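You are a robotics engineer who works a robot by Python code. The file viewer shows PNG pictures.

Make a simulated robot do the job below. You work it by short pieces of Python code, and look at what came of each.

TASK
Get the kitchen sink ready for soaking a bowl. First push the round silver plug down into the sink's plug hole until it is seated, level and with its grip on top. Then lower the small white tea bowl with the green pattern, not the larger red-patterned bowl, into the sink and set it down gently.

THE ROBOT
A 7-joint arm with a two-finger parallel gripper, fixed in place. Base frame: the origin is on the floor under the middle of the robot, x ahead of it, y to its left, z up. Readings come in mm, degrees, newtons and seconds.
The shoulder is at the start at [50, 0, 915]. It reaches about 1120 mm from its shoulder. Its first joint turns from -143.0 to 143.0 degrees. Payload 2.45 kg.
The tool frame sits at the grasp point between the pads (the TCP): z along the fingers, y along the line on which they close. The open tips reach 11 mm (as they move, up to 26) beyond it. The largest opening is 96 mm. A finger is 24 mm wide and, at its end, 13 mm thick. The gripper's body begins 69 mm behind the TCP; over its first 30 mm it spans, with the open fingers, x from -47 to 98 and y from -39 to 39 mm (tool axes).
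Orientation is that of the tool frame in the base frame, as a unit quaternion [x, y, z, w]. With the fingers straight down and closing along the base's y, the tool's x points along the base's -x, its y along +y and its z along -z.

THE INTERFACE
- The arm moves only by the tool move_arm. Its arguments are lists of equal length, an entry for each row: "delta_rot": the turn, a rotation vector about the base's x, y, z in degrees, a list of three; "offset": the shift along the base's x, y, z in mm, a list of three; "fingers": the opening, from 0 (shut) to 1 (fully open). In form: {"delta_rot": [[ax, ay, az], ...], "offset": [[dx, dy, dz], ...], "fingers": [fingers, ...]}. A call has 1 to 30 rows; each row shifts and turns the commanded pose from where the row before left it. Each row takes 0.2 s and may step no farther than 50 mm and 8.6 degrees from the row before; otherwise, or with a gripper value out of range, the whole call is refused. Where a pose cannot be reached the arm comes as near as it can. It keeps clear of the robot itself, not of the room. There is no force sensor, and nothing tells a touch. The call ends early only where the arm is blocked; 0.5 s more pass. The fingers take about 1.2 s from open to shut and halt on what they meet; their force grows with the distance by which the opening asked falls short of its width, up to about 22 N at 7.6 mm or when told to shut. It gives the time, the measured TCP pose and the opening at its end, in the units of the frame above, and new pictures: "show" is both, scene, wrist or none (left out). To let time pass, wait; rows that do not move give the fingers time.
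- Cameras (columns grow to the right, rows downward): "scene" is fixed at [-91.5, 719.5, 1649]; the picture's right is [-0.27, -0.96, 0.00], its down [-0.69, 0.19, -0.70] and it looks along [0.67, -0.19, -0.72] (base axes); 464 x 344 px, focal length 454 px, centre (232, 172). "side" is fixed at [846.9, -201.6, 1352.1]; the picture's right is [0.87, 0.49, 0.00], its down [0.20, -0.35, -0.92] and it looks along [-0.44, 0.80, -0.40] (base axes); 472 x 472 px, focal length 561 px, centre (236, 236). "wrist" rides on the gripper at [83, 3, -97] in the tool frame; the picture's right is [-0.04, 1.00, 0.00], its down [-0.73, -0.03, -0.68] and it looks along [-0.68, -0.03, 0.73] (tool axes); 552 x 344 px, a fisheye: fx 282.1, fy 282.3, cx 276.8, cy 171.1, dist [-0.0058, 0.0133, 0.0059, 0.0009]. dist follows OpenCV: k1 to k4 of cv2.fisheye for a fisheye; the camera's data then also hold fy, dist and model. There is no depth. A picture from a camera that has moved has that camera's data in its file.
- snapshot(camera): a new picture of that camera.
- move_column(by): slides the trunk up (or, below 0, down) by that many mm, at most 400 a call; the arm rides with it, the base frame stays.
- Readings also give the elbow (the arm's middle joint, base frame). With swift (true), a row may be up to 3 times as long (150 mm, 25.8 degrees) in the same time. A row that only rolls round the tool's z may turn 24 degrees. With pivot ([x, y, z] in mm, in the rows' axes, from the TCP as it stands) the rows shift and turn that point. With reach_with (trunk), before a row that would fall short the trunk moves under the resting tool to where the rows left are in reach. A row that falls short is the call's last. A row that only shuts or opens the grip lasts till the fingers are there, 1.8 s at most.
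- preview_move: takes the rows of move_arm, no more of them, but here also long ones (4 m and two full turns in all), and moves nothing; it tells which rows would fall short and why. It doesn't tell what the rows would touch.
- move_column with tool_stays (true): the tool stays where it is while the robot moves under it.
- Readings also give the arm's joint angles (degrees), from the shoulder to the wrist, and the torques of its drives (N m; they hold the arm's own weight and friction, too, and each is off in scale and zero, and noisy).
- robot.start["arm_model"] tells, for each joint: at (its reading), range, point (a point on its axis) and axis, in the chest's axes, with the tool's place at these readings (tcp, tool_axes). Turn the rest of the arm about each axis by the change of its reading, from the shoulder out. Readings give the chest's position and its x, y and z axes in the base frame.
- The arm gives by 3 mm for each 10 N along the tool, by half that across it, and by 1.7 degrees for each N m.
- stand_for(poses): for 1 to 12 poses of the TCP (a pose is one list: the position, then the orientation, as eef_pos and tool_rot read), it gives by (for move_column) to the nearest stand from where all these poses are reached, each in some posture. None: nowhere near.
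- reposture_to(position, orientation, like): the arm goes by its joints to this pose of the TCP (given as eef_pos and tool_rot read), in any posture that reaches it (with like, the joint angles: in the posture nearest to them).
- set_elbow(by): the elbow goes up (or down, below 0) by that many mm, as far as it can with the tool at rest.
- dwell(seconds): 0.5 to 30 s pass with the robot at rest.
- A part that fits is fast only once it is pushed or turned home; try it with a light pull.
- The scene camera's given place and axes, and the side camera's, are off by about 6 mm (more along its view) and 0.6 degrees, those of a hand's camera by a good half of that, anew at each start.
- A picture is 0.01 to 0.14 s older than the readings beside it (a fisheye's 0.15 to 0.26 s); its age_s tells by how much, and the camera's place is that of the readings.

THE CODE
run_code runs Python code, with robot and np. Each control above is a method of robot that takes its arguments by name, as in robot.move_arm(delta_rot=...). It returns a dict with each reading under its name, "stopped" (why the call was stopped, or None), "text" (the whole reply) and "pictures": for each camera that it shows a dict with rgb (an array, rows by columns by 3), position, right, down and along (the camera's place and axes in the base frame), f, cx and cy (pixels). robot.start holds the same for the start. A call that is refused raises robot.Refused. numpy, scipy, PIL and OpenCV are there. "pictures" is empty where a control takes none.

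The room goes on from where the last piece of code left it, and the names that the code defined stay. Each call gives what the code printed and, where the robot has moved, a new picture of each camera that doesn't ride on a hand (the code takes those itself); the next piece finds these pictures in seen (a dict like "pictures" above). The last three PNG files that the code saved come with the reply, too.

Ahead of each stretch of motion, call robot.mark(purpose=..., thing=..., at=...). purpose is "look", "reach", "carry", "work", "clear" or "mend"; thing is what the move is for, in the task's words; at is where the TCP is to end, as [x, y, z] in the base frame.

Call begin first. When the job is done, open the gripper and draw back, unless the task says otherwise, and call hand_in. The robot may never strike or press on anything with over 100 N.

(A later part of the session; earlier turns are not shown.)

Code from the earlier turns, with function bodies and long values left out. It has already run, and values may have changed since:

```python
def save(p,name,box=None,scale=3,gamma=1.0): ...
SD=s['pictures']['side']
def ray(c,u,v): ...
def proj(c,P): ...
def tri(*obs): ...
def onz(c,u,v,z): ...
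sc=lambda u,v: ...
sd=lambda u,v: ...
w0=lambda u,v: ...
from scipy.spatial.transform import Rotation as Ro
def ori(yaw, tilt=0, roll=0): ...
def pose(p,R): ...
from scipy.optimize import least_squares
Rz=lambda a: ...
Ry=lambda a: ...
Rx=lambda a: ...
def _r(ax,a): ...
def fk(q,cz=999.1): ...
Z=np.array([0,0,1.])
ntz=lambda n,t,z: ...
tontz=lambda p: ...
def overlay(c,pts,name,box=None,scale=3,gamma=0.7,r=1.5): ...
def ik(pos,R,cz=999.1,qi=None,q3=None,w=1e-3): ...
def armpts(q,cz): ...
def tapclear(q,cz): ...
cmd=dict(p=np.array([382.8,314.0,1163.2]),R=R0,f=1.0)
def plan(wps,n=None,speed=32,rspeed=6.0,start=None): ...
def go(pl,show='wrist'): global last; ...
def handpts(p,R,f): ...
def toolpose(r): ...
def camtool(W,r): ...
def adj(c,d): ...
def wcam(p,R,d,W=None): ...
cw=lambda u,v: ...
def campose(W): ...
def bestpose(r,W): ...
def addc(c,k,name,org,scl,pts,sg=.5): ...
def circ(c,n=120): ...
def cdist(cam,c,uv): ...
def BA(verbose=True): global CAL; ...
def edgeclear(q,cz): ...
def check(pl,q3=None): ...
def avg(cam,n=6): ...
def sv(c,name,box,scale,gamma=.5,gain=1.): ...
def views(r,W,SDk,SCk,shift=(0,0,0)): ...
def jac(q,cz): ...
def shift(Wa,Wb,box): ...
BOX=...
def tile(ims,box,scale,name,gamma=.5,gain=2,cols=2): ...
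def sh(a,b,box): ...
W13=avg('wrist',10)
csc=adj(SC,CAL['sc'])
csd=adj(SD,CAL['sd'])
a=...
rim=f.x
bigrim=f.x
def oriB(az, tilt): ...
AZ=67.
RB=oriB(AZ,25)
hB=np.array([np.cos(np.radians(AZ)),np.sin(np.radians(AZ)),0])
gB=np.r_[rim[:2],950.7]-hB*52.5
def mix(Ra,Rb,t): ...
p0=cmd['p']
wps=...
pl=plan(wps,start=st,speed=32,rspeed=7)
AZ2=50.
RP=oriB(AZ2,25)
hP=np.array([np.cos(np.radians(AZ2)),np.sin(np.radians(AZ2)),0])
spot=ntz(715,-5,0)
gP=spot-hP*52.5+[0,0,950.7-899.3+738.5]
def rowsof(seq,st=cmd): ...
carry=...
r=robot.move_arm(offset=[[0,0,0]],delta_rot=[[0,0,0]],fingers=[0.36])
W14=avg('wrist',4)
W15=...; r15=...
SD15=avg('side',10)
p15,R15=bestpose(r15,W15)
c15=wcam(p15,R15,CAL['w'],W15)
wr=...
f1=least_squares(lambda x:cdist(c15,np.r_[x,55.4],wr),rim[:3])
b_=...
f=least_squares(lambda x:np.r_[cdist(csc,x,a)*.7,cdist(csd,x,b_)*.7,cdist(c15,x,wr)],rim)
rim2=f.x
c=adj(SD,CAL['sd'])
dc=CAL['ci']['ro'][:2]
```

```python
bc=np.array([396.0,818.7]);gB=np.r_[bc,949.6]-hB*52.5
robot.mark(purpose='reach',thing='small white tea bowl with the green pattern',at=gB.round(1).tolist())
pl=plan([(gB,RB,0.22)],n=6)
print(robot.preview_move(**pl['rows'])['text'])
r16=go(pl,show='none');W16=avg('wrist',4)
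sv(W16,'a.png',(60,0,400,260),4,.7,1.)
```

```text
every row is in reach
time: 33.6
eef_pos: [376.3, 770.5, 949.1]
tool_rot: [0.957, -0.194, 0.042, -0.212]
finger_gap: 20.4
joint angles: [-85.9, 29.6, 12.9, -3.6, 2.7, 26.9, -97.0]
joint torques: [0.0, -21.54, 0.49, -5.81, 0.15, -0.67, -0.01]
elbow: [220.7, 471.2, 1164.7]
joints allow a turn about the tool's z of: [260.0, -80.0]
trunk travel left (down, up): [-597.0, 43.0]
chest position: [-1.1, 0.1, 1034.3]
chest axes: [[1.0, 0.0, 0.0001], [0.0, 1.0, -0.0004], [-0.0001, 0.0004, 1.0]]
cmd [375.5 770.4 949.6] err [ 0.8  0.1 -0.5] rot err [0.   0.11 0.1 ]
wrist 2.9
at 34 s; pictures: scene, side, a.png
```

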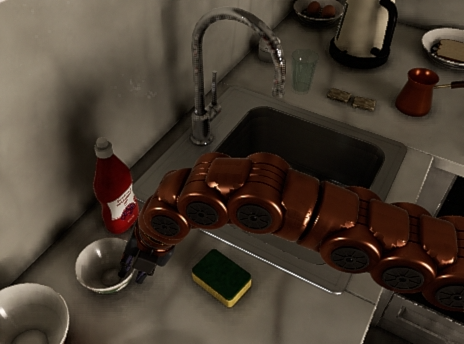

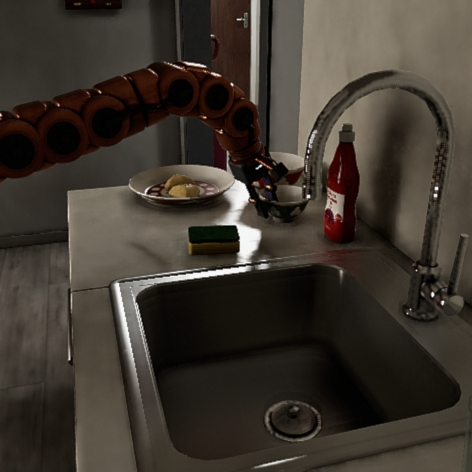

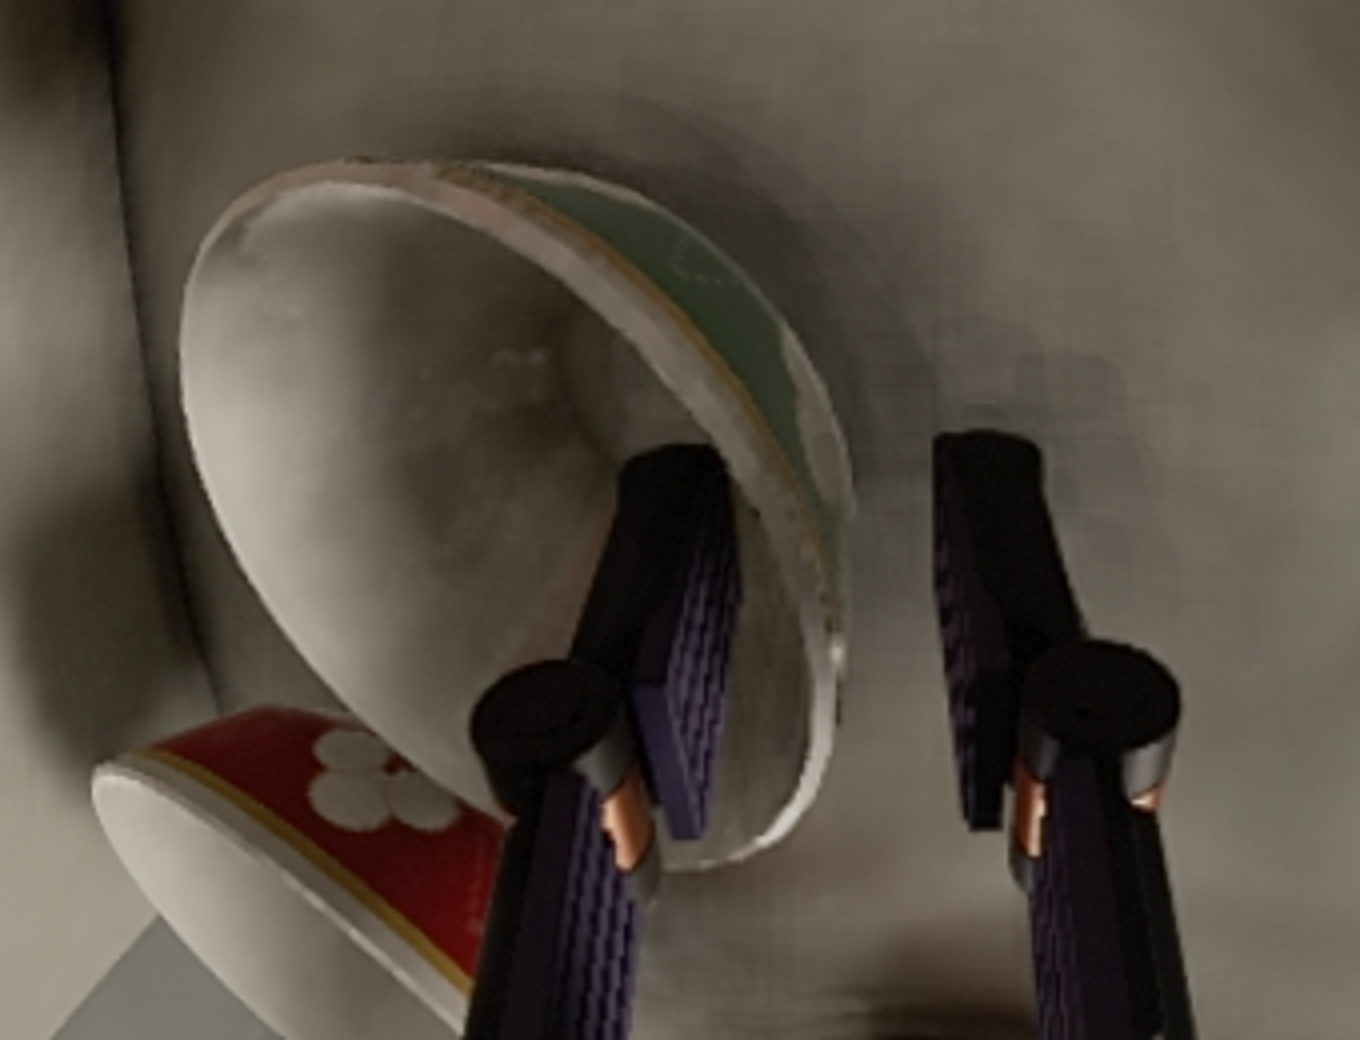

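```python
fs=[0.16,0.11,0.07,0.03,0,0]
pl=dict(rows=dict(offset=[[0,0,0]]*6,delta_rot=[[0,0,0]]*6,fingers=fs),pp=[cmd['p']]*7,rr=[RB]*7,ff=[0]*7)
r17=go(pl,show='none');W17=avg('wrist',4)
sv(W17,'a.png',(60,0,400,260),4,.7,1.)
```

```text
time: 40.4
eef_pos: [376.2, 770.7, 949.2]
tool_rot: [0.957, -0.194, 0.042, -0.212]
finger_gap: 6.1
joint angles: [-85.7, 29.7, 12.8, -3.7, 2.7, 27.0, -96.8]
joint torques: [0.06, -22.12, 0.06, -6.0, 0.23, -0.77, 0.02]
elbow: [222.8, 470.2, 1162.3]
joints allow a turn about the tool's z of: [260.0, -80.0]
trunk travel left (down, up): [-609.0, 31.0]
chest position: [-1.0, 0.1, 1034.3]
chest axes: [[1.0, 0.0, 0.0], [0.0, 1.0, -0.0004], [0.0, 0.0004, 1.0]]
cmd [375.5 770.4 949.6] err [ 0.7  0.3 -0.4] rot err [0.   0.11 0.1 ]
wrist 1.2
at 40 s; pictures: scene, side, a.png
```

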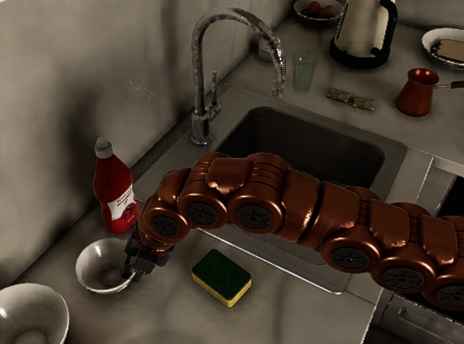

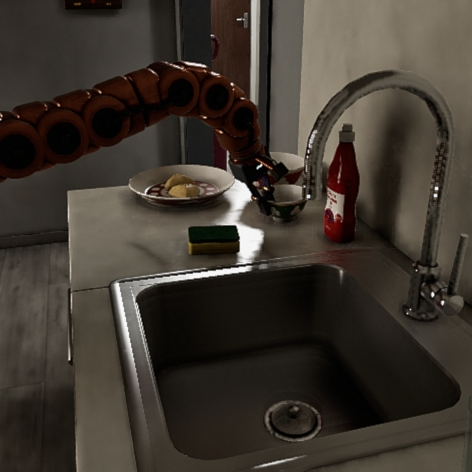

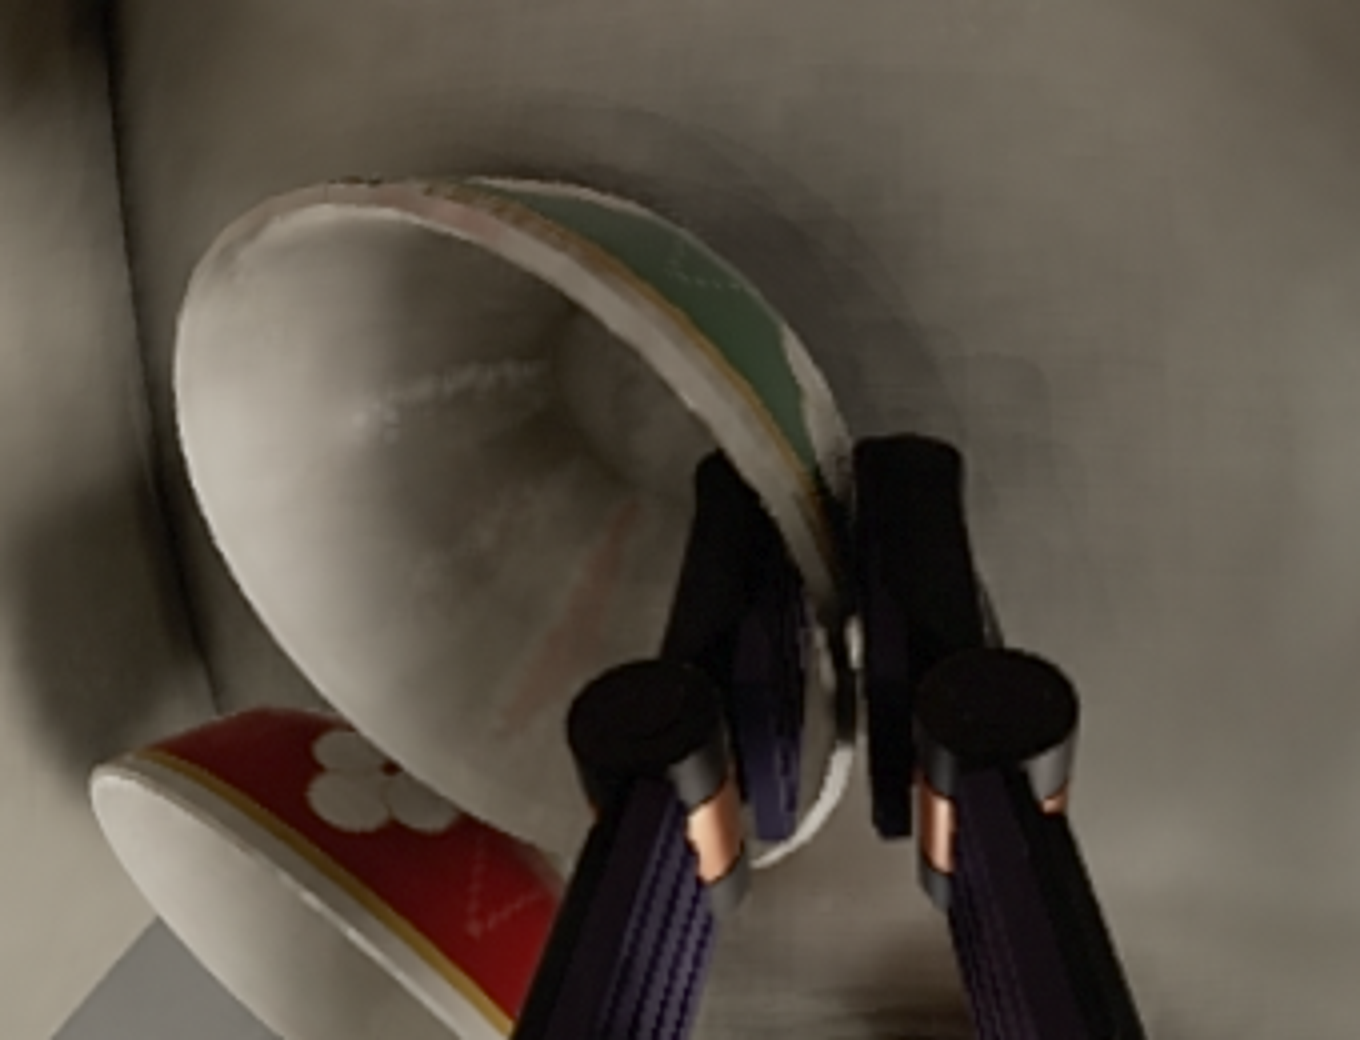

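```python
def circ3(c,nrm,r,n=240):
    nrm=nrm/np.linalg.norm(nrm);e1=np.cross(nrm,[0,1,0.]);e1/=np.linalg.norm(e1);e2=np.cross(nrm,e1);t=np.linspace(0,2*np.pi,n,endpoint=False)
    return c+r*(np.outer(np.cos(t),e1)+np.outer(np.sin(t),e2))
def cd3(cam,pts,uv):
    q=proj(cam,pts);n=len(q);i=np.argmin(((q[None]-uv[:,None])**2).sum(2),1);t=q[(i+1)%n]-q[i-1];t/=np.linalg.norm(t,axis=1)[:,None];d=uv-q[i];return d[:,0]*t[:,1]-d[:,1]*t[:,0]
def fitrim(cam,uv,c0,r=54.):
    f=least_squares(lambda x:cd3(cam,circ3(x[:3],np.array([x[3]/57.3,x[4]/57.3,1]),r),uv),np.r_[c0,0,0]);return f.x,f.fun
# the top edge of the lip, all round
u16=np.array([(182,350),(200,265),(260,200),(340,182),(430,205),(530,262),(630,338),(710,430),(770,530),(812,650),(822,740),(790,825),(700,868),(490,810),(350,715),(260,600),(200,460)])/4+[60,0]
u17=np.array([(175,370),(195,285),(260,222),(345,205),(440,228),(540,280),(640,352),(720,440),(785,545),(835,700),(838,770),(790,848),(540,850),(370,745),(260,620),(195,480)])/4+[60,0]
pA,RA=bestpose(r17,W17);cA=wcam(pA,RA,CAL['w'],W17)
x16,e16=fitrim(cA,u16,np.r_[bc,955]);x17,e17=fitrim(cA,u17,np.r_[bc,955])
print(x16.round(1),e16.round(1));print(x17.round(1),e17.round(1));d=x17-x16;print('change',d.round(1),'tilt toward robot',-(d[3]*hB[0]+d[4]*hB[1]),'side',d[3]*-hB[1]+d[4]*hB[0])
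RP=oriB(AZ2,22.5)
carry=[(gB+[0,0,22]-hB*8,RB,0),(ntz(745,255,1000),mix(RB,RP,.15),0),(ntz(700,160,1005),mix(RB,RP,.5),0),(ntz(672,35,985),mix(RB,RP,.9),0),(gP+[0,0,125],RP,0),(gP+[0,0,22],RP,0)]
pl=plan(carry,speed=22)
check(pl,q3=5)
bt=RB.inv().apply(np.r_[bc,955]-gB);ftt=RB.inv().apply(np.r_[bc,899.3]-gB)
for p,R in zip(pl['pp'],pl['rr']):
    c=p+R.apply(bt);print(tontz(c),'foot z',round((p+R.apply(ftt))[2]),'bottle',round(np.linalg.norm(c[:2]-[530,785])-56-45),'red',round(np.linalg.norm(c[:2]-bigrim[:2])-56-85))
```

```text
[ 3.957e+02  8.204e+02  9.540e+02 -6.000e-01  5.000e-01] [ 0.6  0.3 -0.5 -0.9  0.2  1.3 -0.1 -0.4 -0.1  0.4 -0.3 -0.4  0.5  1.1
 -1.6 -0.8  0.8]
[ 3.933e+02  8.193e+02  9.554e+02 -1.700e+00 -9.000e-01] [ 0.1 -0.1 -0.2 -0.5  0.4  0.8 -0.5 -0.4  0.2  0.5 -0.8  0.3  0.4 -0.6
 -0.4  0.8]
change [-2.3 -1.1  1.4 -1.1 -1.4] tilt toward robot 1.7410830950434482 side 0.4664070792408188
[807.8 286.3 949.6] [-75.  26.   5.   2.  -1.  23. -93.] err 0.0 arm-tap 286 hand-tap 274 edge 242 low 921
[807.5 286.2 951.3] [-75.  26.   5.   2.  -1.  23. -93.] err 0.0 arm-tap 286 hand-tap 274 edge 242 low 922
[806.4 285.8 956.3] [-75.  26.   5.   2.  -1.  23. -93.] err 0.0 arm-tap 287 hand-tap 272 edge 244 low 927
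[804.  284.8 964.2] [-75.  26.   5.   2.  -1.  23. -93.] err 0.0 arm-tap 287 hand-tap 269 edge 246 low 935
[799.7 282.9 972.5] [-75.  25.   5.   3.  -2.  23. -92.] err 0.0 arm-tap 288 hand-tap 266 edge 247 low 943
[790.9 279.6 980.8] [-75.  24.   5.   5.  -3.  22. -91.] err 0.0 arm-tap 289 hand-tap 260 edge 244 low 952
[775.9 273.6 989.6] [-75.  22.   5.   7.  -4.  20. -90.] err 0.0 arm-tap 290 hand-tap 252 edge 238 low 961
[756.9 264.1 997.1] [-74.  20.   5.  10.  -6.  19. -88.] err 0.0 arm-tap 289 hand-tap 242 edge 228 low 968
[ 741.5  251.2 1000.5] [-74.  19.   5.  12.  -7.  17. -87.] err 0.0 arm-tap 283 hand-tap 231 edge 219 low 971
[ 730.   234.6 1002.2] [-73.  17.   5.  13.  -8.  16. -85.] err 0.0 arm-tap 272 hand-tap 217 edge 213 low 973
[ 720.5  215.3 1003.5] [-71.  16.   5.  15.  -9.  16. -84.] err 0.0 arm-tap 257 hand-tap 201 edge 208 low 974
[ 712.3  194.6 1004.4] [-70.  16.   5.  16. -10.  15. -84.] err 0.0 arm-tap 241 hand-tap 184 edge 203 low 975
[ 704.9  173.7 1004.9] [-68.  15.   5.  17. -11.  14. -83.] err 0.0 arm-tap 225 hand-tap 168 edge 199 low 976
[ 697.8  153.8 1004.9] [-67.  14.   5.  18. -11.  14. -83.] err 0.0 arm-tap 210 hand-tap 150 edge 195 low 976
[ 691.5  132.6 1003.9] [-65.  13.   5.  19. -12.  13. -83.] err 0.0 arm-tap 192 hand-tap 132 edge 190 low 975
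[ 686.2  110.2 1001.7] [-63.  13.   5.  20. -12.  13. -83.] err 0.0 arm-tap 174 hand-tap 114 edge 186 low 973
[681.7  87.9 998.5] [-60.  13.   5.  21. -12.  12. -84.] err 0.0 arm-tap 156 hand-tap 97 edge 181 low 969
[677.9  66.6 994.4] [-58.  12.   5.  21. -12.  12. -85.] err 0.0 arm-tap 140 hand-tap 83 edge 175 low 965
[674.5  47.6 989.4] [-57.  12.   5.  22. -12.  11. -85.] err 0.0 arm-tap 127 hand-tap 75 edge 170 low 960
[671.4  32.  983.6] [-55.  12.   5.  22. -12.  11. -85.] err 0.0 arm-tap 117 hand-tap 72 edge 163 low 955
[668.2  16.6 970.9] [-53.  12.   5.  23. -12.  10. -86.] err 0.0 arm-tap 110 hand-tap 74 edge 151 low 942
[665.3   2.4 951.8] [-52.  13.   5.  23. -12.   9. -87.] err 0.0 arm-tap 107 hand-tap 81 edge 134 low 923
[663.3  -7.5 930.2] [-51.  13.   5.  24. -12.   8. -87.] err 0.0 arm-tap 108 hand-tap 93 edge 116 low 901
[662.7 -10.  909.9] [-50.  14.   5.  24. -13.   7. -86.] err 0.0 arm-tap 113 hand-tap 103 edge 102 low 881
[662.7 -10.  890. ] [-50.  14.   5.  24. -14.   6. -86.] err 0.0 arm-tap 119 hand-tap 116 edge 89 low 861
[662.7 -10.  870.3] [-50.  15.   5.  24. -15.   5. -85.] err 0.0 arm-tap 125 hand-tap 130 edge 78 low 841
[662.7 -10.  853. ] [-50.  16.   5.  24. -16.   4. -84.] err 0.0 arm-tap 130 hand-tap 143 edge 71 low 824
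[662.7 -10.  838.5] [-50.  16.   5.  24. -17.   4. -83.] err 0.0 arm-tap 135 hand-tap 155 edge 65 low 810
[662.7 -10.  827. ] [-50.  17.   5.  24. -18.   3. -82.] err 0.0 arm-tap 139 hand-tap 165 edge 61 low 798
[662.7 -10.  818.7] [-50.  17.   5.  24. -19.   3. -81.] err 0.0 arm-tap 142 hand-tap 172 edge 58 low 790
[662.7 -10.  813.6] [-50.  17.   5.  24. -19.   3. -80.] err 0.0 arm-tap 144 hand-tap 177 edge 56 low 785
[662.7 -10.  811.9] [-50.  17.   5.  24. -19.   3. -80.] err 0.0 arm-tap 145 hand-tap 178 edge 55 low 783
max step 24.0 1.2 31
Traceback (most recent call last):
  File "code42", line 18, in <module>
    check(pl,q3=5)
    ~~~~~^^^^^^^^^
  File "code18", line 13, in check
    print(robot.preview_move(**pl['rows'])['text'])
          ~~~~~~~~~~~~~~~~~~^^^^^^^^^^^^^^
Refused: delta_rot must be a list of 1 to 30 entries
at 40 s; pictures: none, as the robot has not moved
```

```python
RP=oriB(AZ2,23.3)
carry=[(gB+[0,0,22]-hB*8,RB,0),(ntz(745,255,1000),mix(RB,RP,.15),0),(ntz(700,160,1005),mix(RB,RP,.5),0),(ntz(672,35,985),mix(RB,RP,.9),0),(gP+[0,0,125],RP,0),(gP+[0,0,22],RP,0)]
pl=plan(carry,n=30)
bt=RB.inv().apply(np.r_[bc,955]-gB);ftt=RB.inv().apply(np.r_[bc,899.3]-gB)
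for p,R in list(zip(pl['pp'],pl['rr']))[::2]:
    c=p+R.apply(bt);print(tontz(c),'foot z',round((p+R.apply(ftt))[2]),'bottle',round(np.linalg.norm(c[:2]-[530,785])-56-45),'red',round(np.linalg.norm(c[:2]-bigrim[:2])-56-85))
print(robot.preview_move(**pl['rows'])['text'])
```

```text
[856.3 306.4 955. ] foot z 899 bottle 37 red 41
[854.8 305.8 962.1] foot z 906 bottle 38 red 41
[847.5 302.6 978.9] foot z 923 bottle 39 red 46
[821.3 291.  996.5] foot z 941 bottle 47 red 64
[ 787.7  264.3 1006.1] foot z 950 bottle 59 red 102
[ 767.9  223.6 1008.7] foot z 953 bottle 63 red 147
[ 753.   178.6 1009.6] foot z 954 bottle 75 red 194
[ 740.4  133.2 1007.5] foot z 952 bottle 95 red 241
[ 731.5   85.2 1000.6] foot z 945 bottle 121 red 289
[724.8  44.7 990.1] foot z 934 bottle 148 red 329
[718.5  12.7 962.6] foot z 907 bottle 173 red 361
[715.1  -5.  919. ] foot z 863 bottle 187 red 379
[715.1  -5.  877.8] foot z 822 bottle 187 red 379
[715.1  -5.  844.1] foot z 788 bottle 187 red 379
[715.1  -5.  822.9] foot z 767 bottle 187 red 379
[715.1  -5.  815.7] foot z 760 bottle 187 red 379
every row is in reach
at 40 s; pictures: scene, side
```

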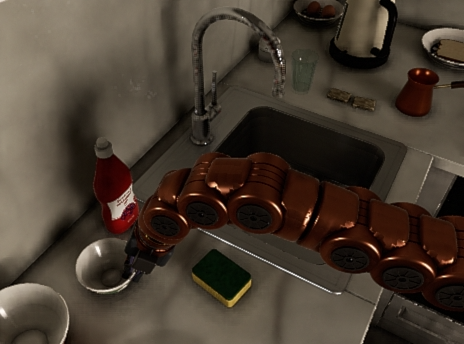

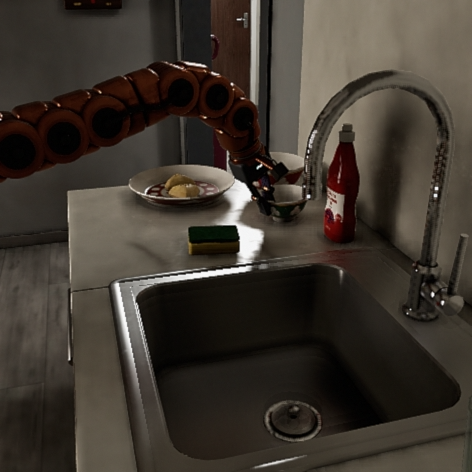

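```python
robot.mark(purpose='carry',thing='small white tea bowl with the green pattern',at=gP.round(1).tolist())
r18=go(pl,show='none');W18=avg('wrist',6);SD18=avg('side',6)
sv(W18,'a.png',(60,0,400,260),4,.6,1.3)
sv(SD18,'b.png',(190,300,340,450),7,.55,1.6)
```

```text
time: 46.7
eef_pos: [480.1, 458.2, 812.4]
tool_rot: [0.921, -0.334, 0.069, -0.188]
finger_gap: 6.1
joint angles: [-66.6, 15.6, 24.5, 22.9, -70.6, 7.1, -54.1]
joint torques: [-0.03, -18.81, -5.39, -3.52, -0.21, -0.98, 0.08]
elbow: [360.7, 245.0, 1224.0]
joints allow a turn about the tool's z of: [230.0, -120.0]
trunk travel left (down, up): [-609.0, 31.0]
chest position: [-0.8, 1.2, 1014.8]
chest axes: [[1.0, 0.0, -0.0001], [0.0, 1.0, -0.0004], [0.0001, 0.0004, 1.0]]
cmd [479.7 457.4 811.9] err [0.4 0.8 0.5] rot err [-0.2   0.06  0.12]
wrist 0.82
side 0.66
at 47 s; pictures: scene, side, a.png, b.png
```

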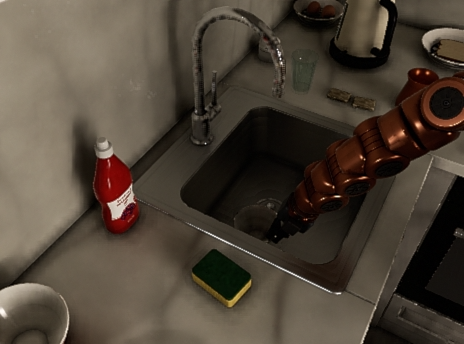

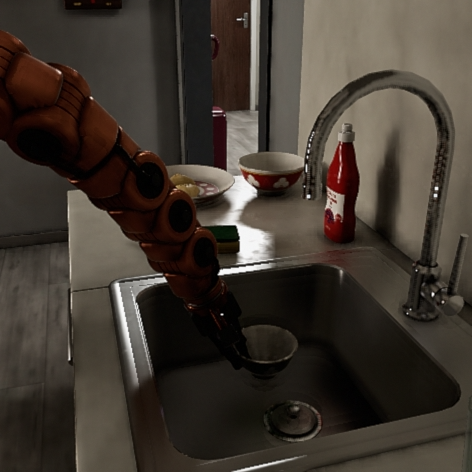

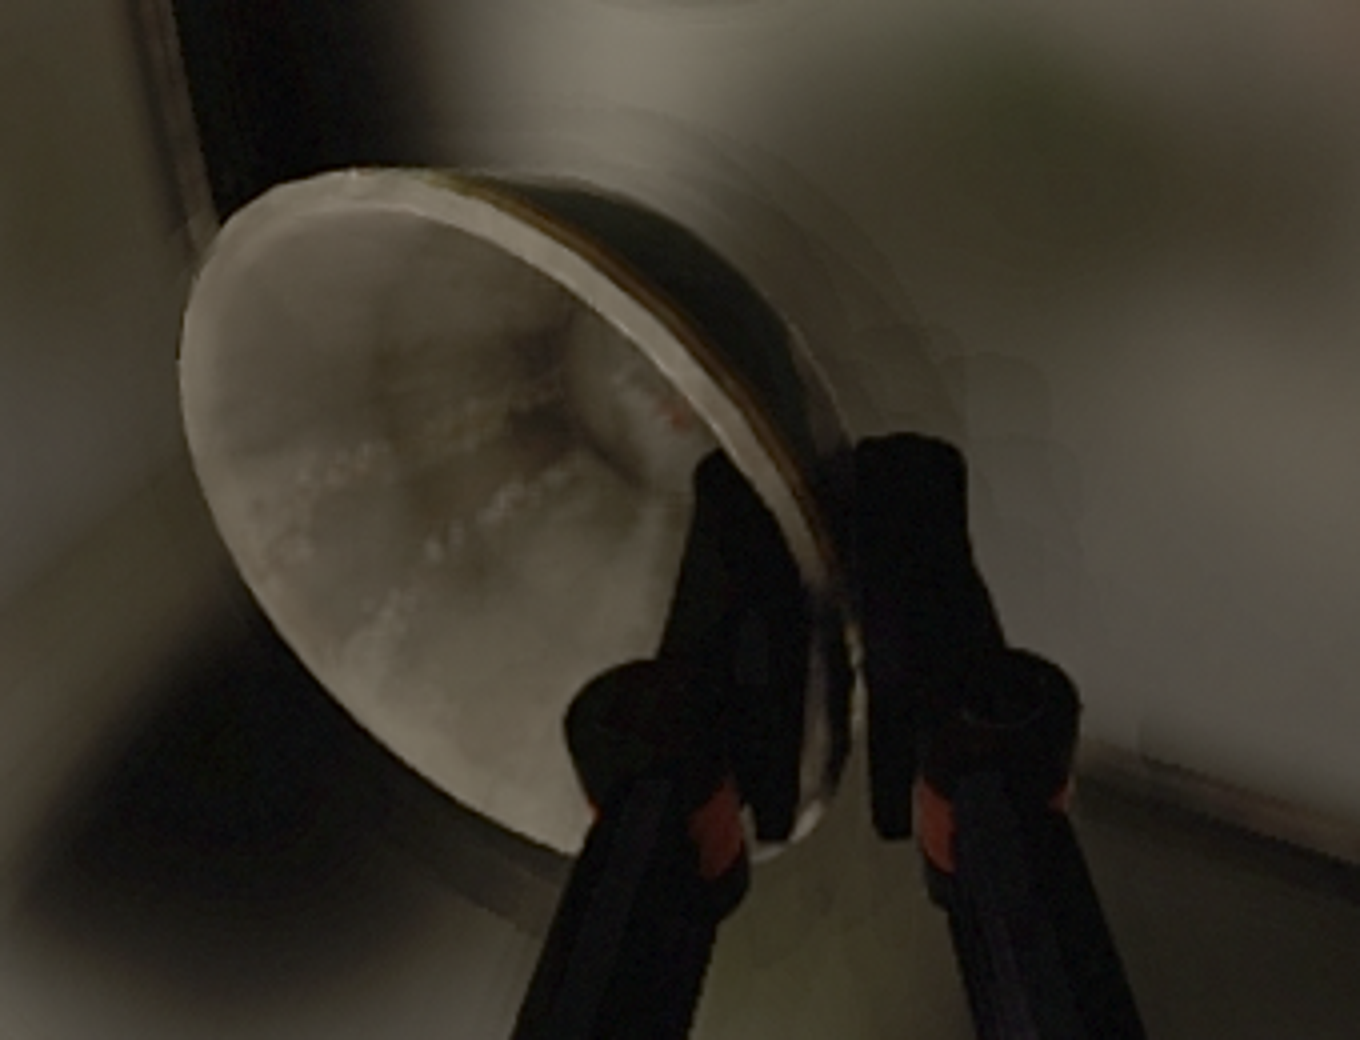

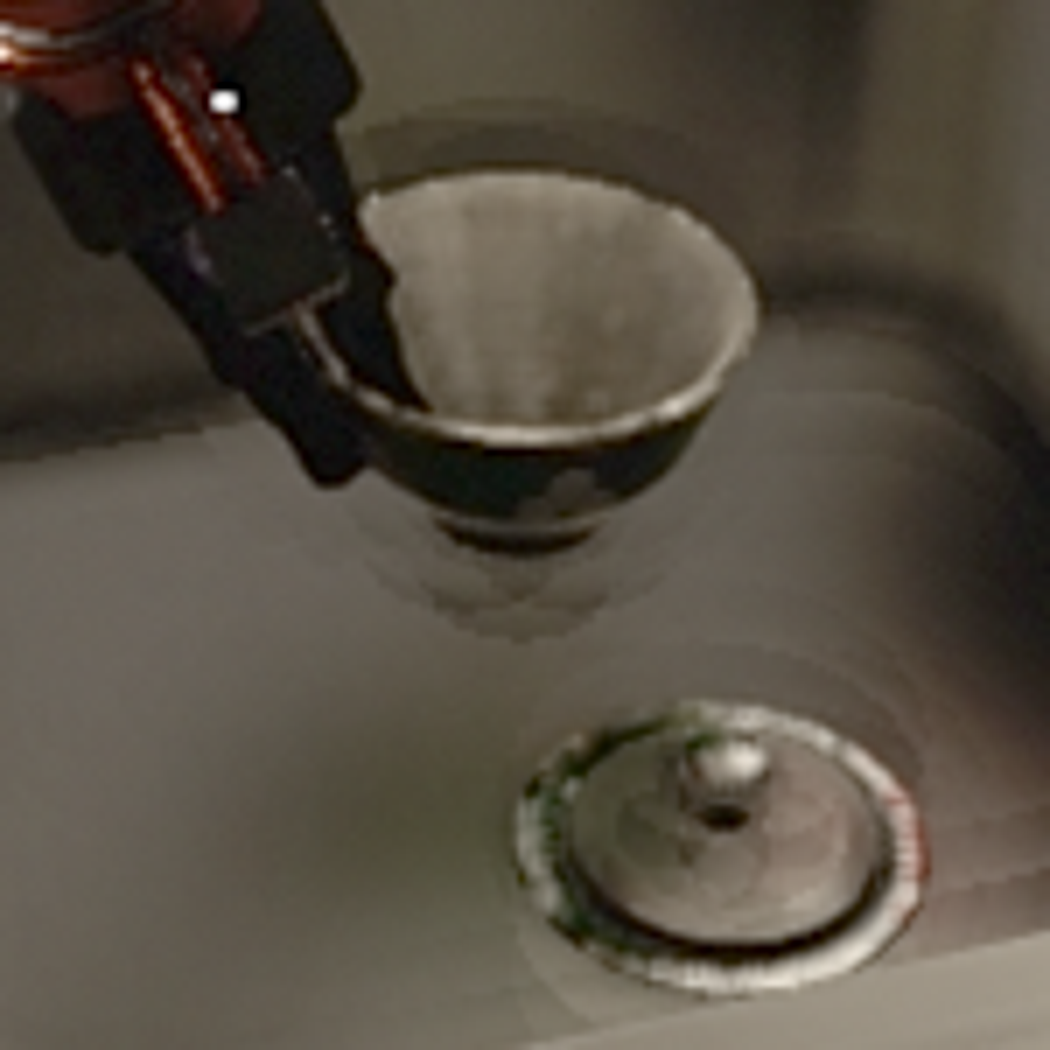

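```python
u18=np.array([(178,370),(198,280),(262,220),(345,202),(440,225),(540,275),(640,347),(725,440),(785,535),(570,855),(470,808),(370,735),(260,605),(200,480)])/4+[60,0]
p18,R18=bestpose(r18,W18);c18=wcam(p18,R18,CAL['w'],W18)
x18,e18=fitrim(c18,u18,p18+R18.apply(bt));print(x18.round(1),e18.round(1),tontz(x18[:3]))
# the same fit gave the standing bowl a rim height of x16[2] and this bias in tilt
bias=R18.apply(RA.inv().apply([x16[3]/57.3,x16[4]/57.3,1]))
print('tilt fit',x18[3:].round(1),'bias',(Ro.from_euler('z',AZ2-AZ,degrees=True).apply([x16[3],x16[4],0])[:2]).round(1))
H=x16[2]-899.0;print('foot z',x18[2]-H)
c=adj(SD,CAL['sd']);c['rgb']=np.clip(SD18['rgb']*2,0,255)
overlay(c,[(circ(np.r_[x18[:3],55.4],40),'lime'),(circ(np.r_[x18[:2],x18[2]-H,23.7],30),'red')],'b.png',box=(220,315,310,400),scale=12,gamma=.6)
```

```text
[510.1 498.8 816.6  -1.1   1.8] [-0.  -0.2  0.  -0.5  0.5  0.6 -0.5 -0.4  0.2  0.4 -0.1 -0.6 -0.   0.6] [713.4  -1.8 816.6]
tilt fit [-1.1  1.8] bias [-0.4  0.7]
foot z 761.5985325482989
at 47 s; pictures: b.png
```

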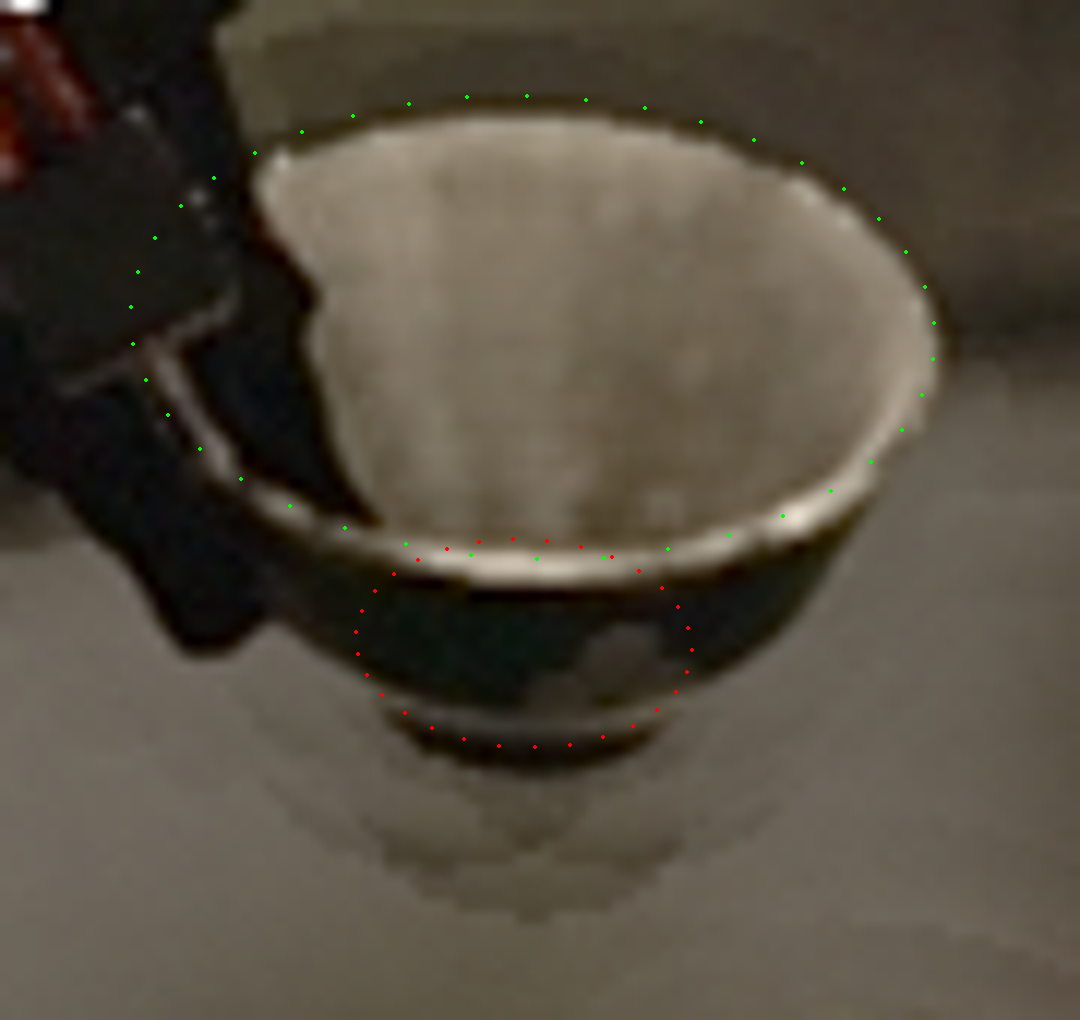

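```python
def steps(dzs,f=0):
    pts=cmd['p']-np.outer(np.r_[0,np.cumsum(dzs)],Z);n=len(dzs)
    return dict(rows=dict(offset=np.diff(pts,axis=0).round(3).tolist(),delta_rot=[[0,0,0]]*n,fingers=[f]*n),pp=pts,rr=[cmd['R']]*(n+1),ff=[f]*(n+1))
r19=go(steps([2.5,4.5,4.5,3.5,2.5,1.8,1.4,1.2,1.1]),show='none');W19=avg('wrist',6);SD19=avg('side',6)
print(sh(W18,W19,(100,35,230,130)),sh(SD18,SD19,(262,320,303,366)))
J=jac(np.array(r19['joint angles']),r19['chest position'][2]);print((J[2]/[1,3,2,4,1,3,1]).round(2),np.array(r19['joint torques'])-r18['joint torques'])
tile([SD18,SD19],(220,315,310,410),7.5,'b.png',gamma=.55,gain=1.8)
```

```text
time: 48.9
eef_pos: [478.9, 457.2, 791.4]
tool_rot: [0.921, -0.334, 0.068, -0.19]
finger_gap: 5.9
joint angles: [-65.6, 16.6, 23.5, 23.1, -72.8, 5.9, -50.4]
joint torques: [0.15, -13.12, -4.26, 0.22, -0.09, -0.59, 0.04]
elbow: [361.7, 253.9, 1207.4]
joints allow a turn about the tool's z of: [230.0, -120.0]
trunk travel left (down, up): [-590.0, 50.0]
chest position: [-0.9, 0.9, 1014.9]
chest axes: [[1.0, -0.0001, 0.0001], [0.0001, 1.0, -0.0001], [-0.0001, 0.0001, 1.0]]
cmd [479.7 457.4 788.9] err [-0.8 -0.2  2.5] rot err [0.04 0.09 0.15]
wrist 1.37
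side 0.66
[-1.01  2.48] [-0.53  9.5 ]
[ 0.   -0.57 -0.12 -0.25 -0.02 -0.09  0.  ] [ 0.18  5.69  1.13  3.74  0.12  0.39 -0.04]
at 49 s; pictures: scene, side, b.png
```

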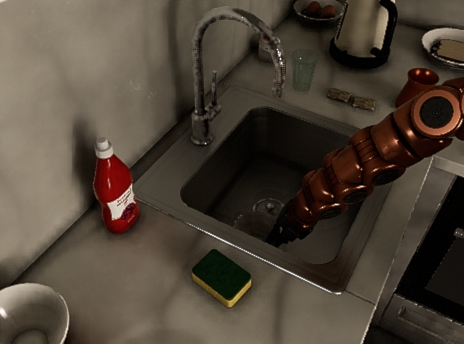

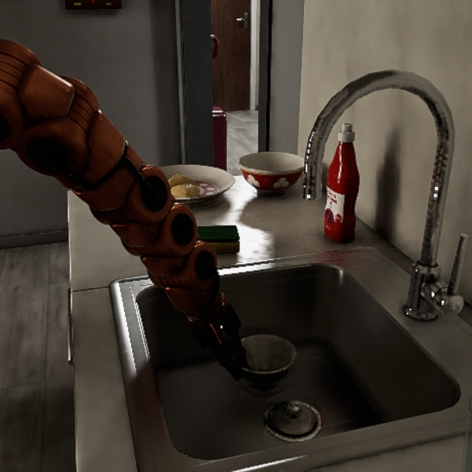

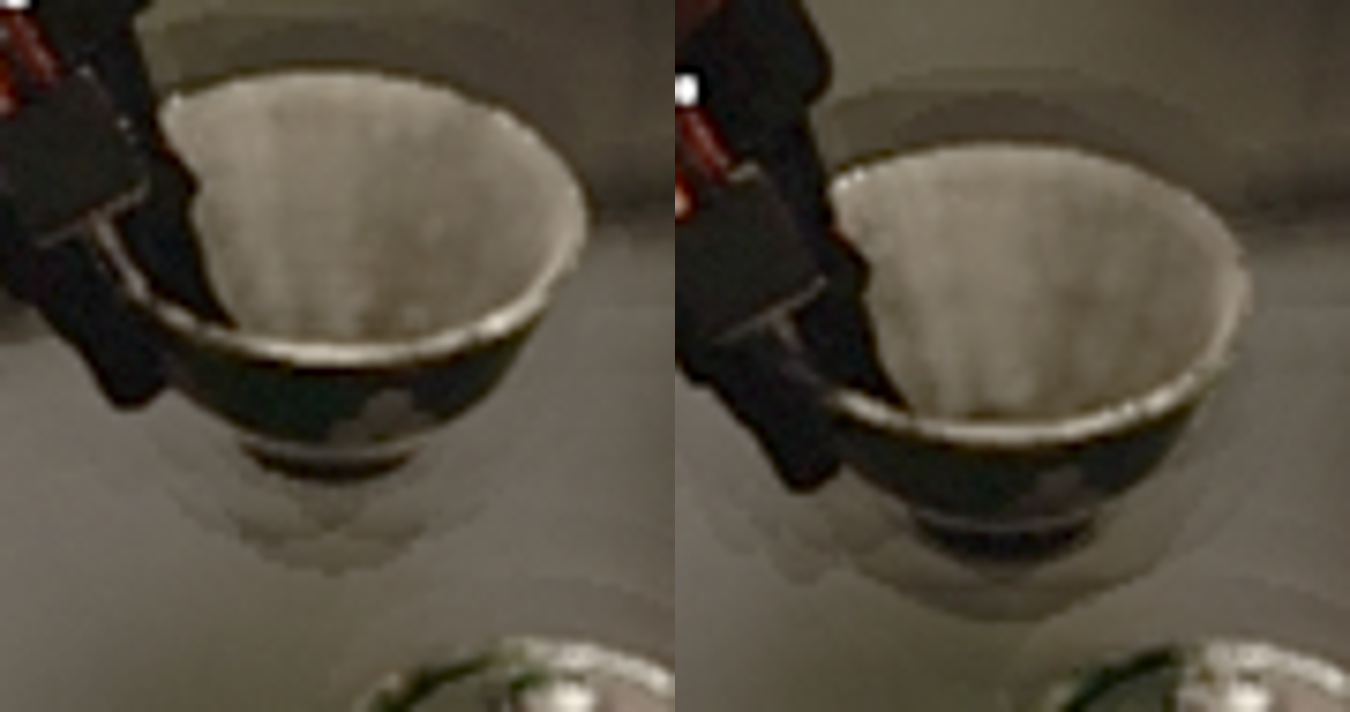

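```python
zP=RP.as_matrix()[:,2];pS=cmd['p'].copy()
out=[(pS+[0,0,1.4]-zP*48,RP,.26),(ntz(625,-20,905),RP,.5),(ntz(560,-30,1040),RP,.8)]
robot.mark(purpose='clear',thing='small white tea bowl with the green pattern',at=out[-1][0].round(1).tolist())
pl=steps([-0.7,-0.5,-0.2,0]);pl['rows']['fingers']=[.08,.15,.22,.26];pl['ff']=[.26]*5
r20=go(pl,show='none');W20=avg('wrist',4)
sv(W20,'a.png',(60,0,400,260),4,.6,1.3)
pl=plan(out,speed=26);check(pl,q3=20)
```

```text
time: 50.5
eef_pos: [479.4, 456.8, 790.5]
tool_rot: [0.921, -0.334, 0.068, -0.189]
finger_gap: 24.6
joint angles: [-65.7, 16.6, 23.5, 23.1, -72.5, 5.9, -50.6]
joint torques: [0.11, -16.36, -4.31, -2.5, -0.06, -0.49, 0.06]
elbow: [360.4, 252.9, 1207.7]
joints allow a turn about the tool's z of: [230.0, -120.0]
trunk travel left (down, up): [-590.0, 50.0]
chest position: [-0.8, 1.1, 1014.8]
chest axes: [[1.0, 0.0, 0.0], [0.0, 1.0, -0.0003], [0.0, 0.0003, 1.0]]
cmd [479.7 457.4 790.3] err [-0.3 -0.6  0.2] rot err [-0.06  0.13  0.15]
wrist 1.01
[662.7 -10.  790.3] [-62.  17.  20.  24. -70.   5. -49.] err 0.0 arm-tap 155 hand-tap 198 edge 45 low 756
[661.2 -10.1 793.5] [-62.  17.  20.  24. -70.   5. -48.] err 0.0 arm-tap 155 hand-tap 196 edge 45 low 760
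[656.6 -10.2 803. ] [-62.  16.  20.  24. -72.   5. -47.] err 0.0 arm-tap 155 hand-tap 189 edge 44 low 769
[649.5 -10.7 819.1] [-61.  15.  20.  25. -73.   6. -46.] err 0.0 arm-tap 155 hand-tap 178 edge 44 low 785
[641.9 -12.5 840.8] [-60.  14.  20.  25. -73.   7. -47.] err 0.0 arm-tap 153 hand-tap 164 edge 46 low 806
[636.  -15.  863.1] [-60.  13.  20.  26. -71.   7. -49.] err 0.0 arm-tap 149 hand-tap 151 edge 50 low 827
[630.6 -17.7 885.6] [-59.  12.  20.  26. -68.   8. -52.] err 0.0 arm-tap 145 hand-tap 139 edge 60 low 848
[624.2 -20.3 907.5] [-59.  11.  20.  26. -66.   9. -54.] err 0.0 arm-tap 141 hand-tap 130 edge 73 low 869
[616.5 -22.6 929. ] [-58.  10.  20.  26. -64.  10. -56.] err 0.0 arm-tap 139 hand-tap 127 edge 87 low 890
[607.8 -24.5 950.3] [-58.   8.  20.  27. -63.  11. -57.] err 0.0 arm-tap 139 hand-tap 126 edge 103 low 910
[598.3 -26.2 971.3] [-58.   7.  20.  27. -61.  11. -58.] err 0.0 arm-tap 140 hand-tap 127 edge 120 low 930
[587.9 -27.5 992.1] [-57.   6.  20.  27. -60.  12. -59.] err 0.0 arm-tap 145 hand-tap 129 edge 138 low 950
[ 576.7  -28.7 1012.6] [-57.   5.  20.  27. -58.  13. -60.] err 0.0 arm-tap 153 hand-tap 126 edge 157 low 970
[ 567.6  -29.5 1027.9] [-57.   4.  20.  27. -57.  14. -61.] err 0.0 arm-tap 161 hand-tap 127 edge 171 low 984
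[ 561.9  -29.9 1037. ] [-57.   4.  20.  27. -57.  14. -61.] err 0.0 arm-tap 166 hand-tap 129 edge 180 low 993
[ 560.  -30. 1040.] [-57.   4.  20.  27. -57.  14. -62.] err 0.0 arm-tap 168 hand-tap 130 edge 183 low 996
max step 23.4 0.0 15
every row is in reach
at 51 s; pictures: scene, side, a.png
```

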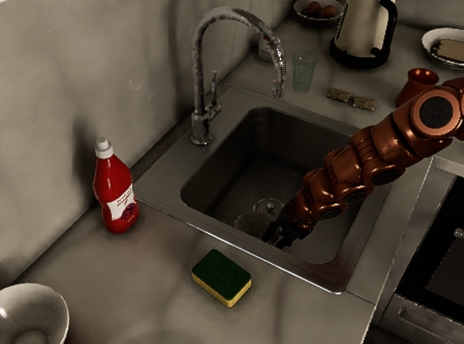

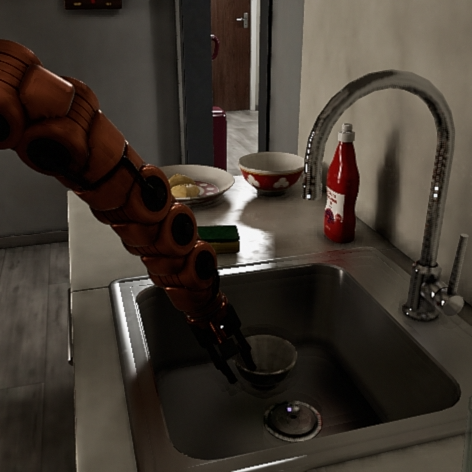

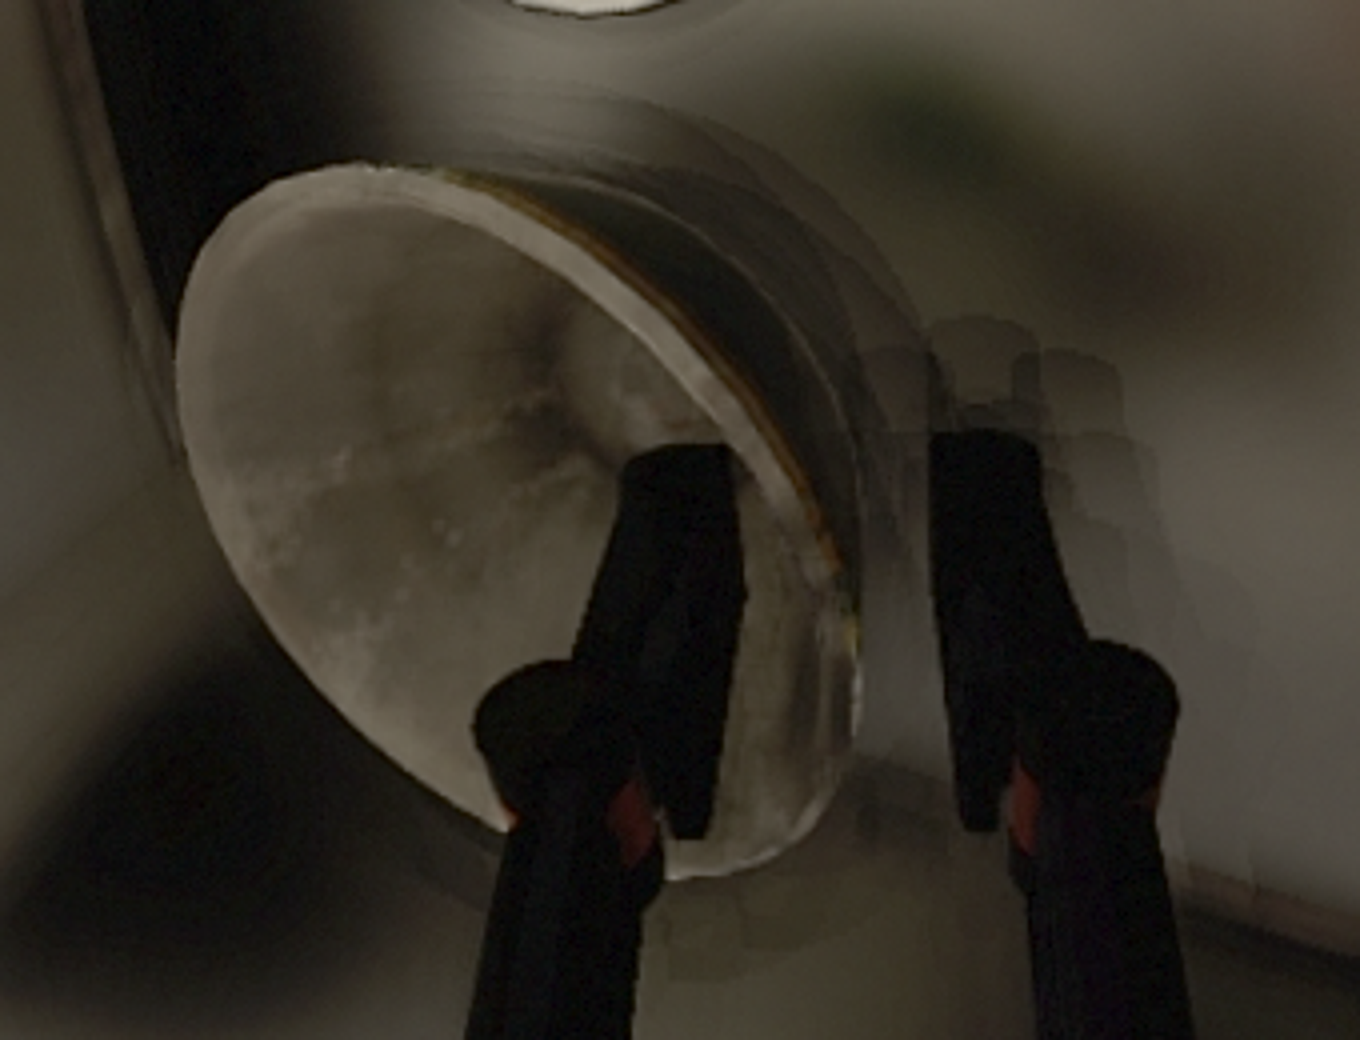

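```python
out=[(pS+[0,0,1.4]-zP*48,RP,.26),(ntz(627,-20,905),RP,.5),(ntz(570,-30,1050),RP,1.0)]
robot.mark(purpose='clear',thing='small white tea bowl with the green pattern',at=out[-1][0].round(1).tolist())
pl=plan(out,speed=26)
r21=go(pl,show='none');W21=avg('wrist',4);SD21=avg('side',6);SC21=avg('scene',6)
c=adj(SD,CAL['sd']);c['rgb']=np.clip(SD21['rgb']*2,0,255)
overlay(c,[(circ(np.r_[dc,742.6,34.2],30),'lime')],'a.png',box=(215,320,345,450),scale=8,gamma=.6)
print('plug',sh(SD15,SD21,(272,403,315,436)))
for nm,box in dict(bottle=(322,120,360,245),sponge=(185,222,243,257),tap=(400,230,470,325),spout=(300,120,330,180),redbowl=(238,150,302,182),plate=(128,163,236,208)).items():print(nm,sh(SD,SD21,box))
sv(SC21,'b.png',(0,0,464,344),2.8,.6,1.2)
```

```text
time: 53.9
eef_pos: [426.3, 377.8, 1051.5]
tool_rot: [0.92, -0.336, 0.068, -0.189]
finger_gap: 94.8
joint angles: [-65.3, 2.6, 28.2, 25.7, -70.8, 18.3, -58.5]
joint torques: [-0.25, -11.45, -6.05, -2.57, -0.26, -0.63, 0.01]
elbow: [304.8, 95.2, 1369.4]
joints allow a turn about the tool's z of: [300.0, -110.0]
trunk travel left (down, up): [-590.0, 50.0]
chest position: [-0.8, 1.0, 1014.8]
chest axes: [[1.0, 0.0, 0.0], [0.0, 1.0, -0.0002], [0.0, 0.0002, 1.0]]
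cmd [ 427.6  378.1 1050. ] err [-1.3 -0.3  1.5] rot err [-0.02  0.16 -0.1 ]
wrist 1.21
side 0.66
scene 0.66
plug [0.12 0.23]
bottle [-0.05  0.04]
sponge [0.03 0.01]
tap [0.01 0.  ]
spout [-0.07  0.05]
redbowl [-0.01  0.01]
plate [0.34 0.15]
at 54 s; pictures: scene, side, a.png, b.png
```

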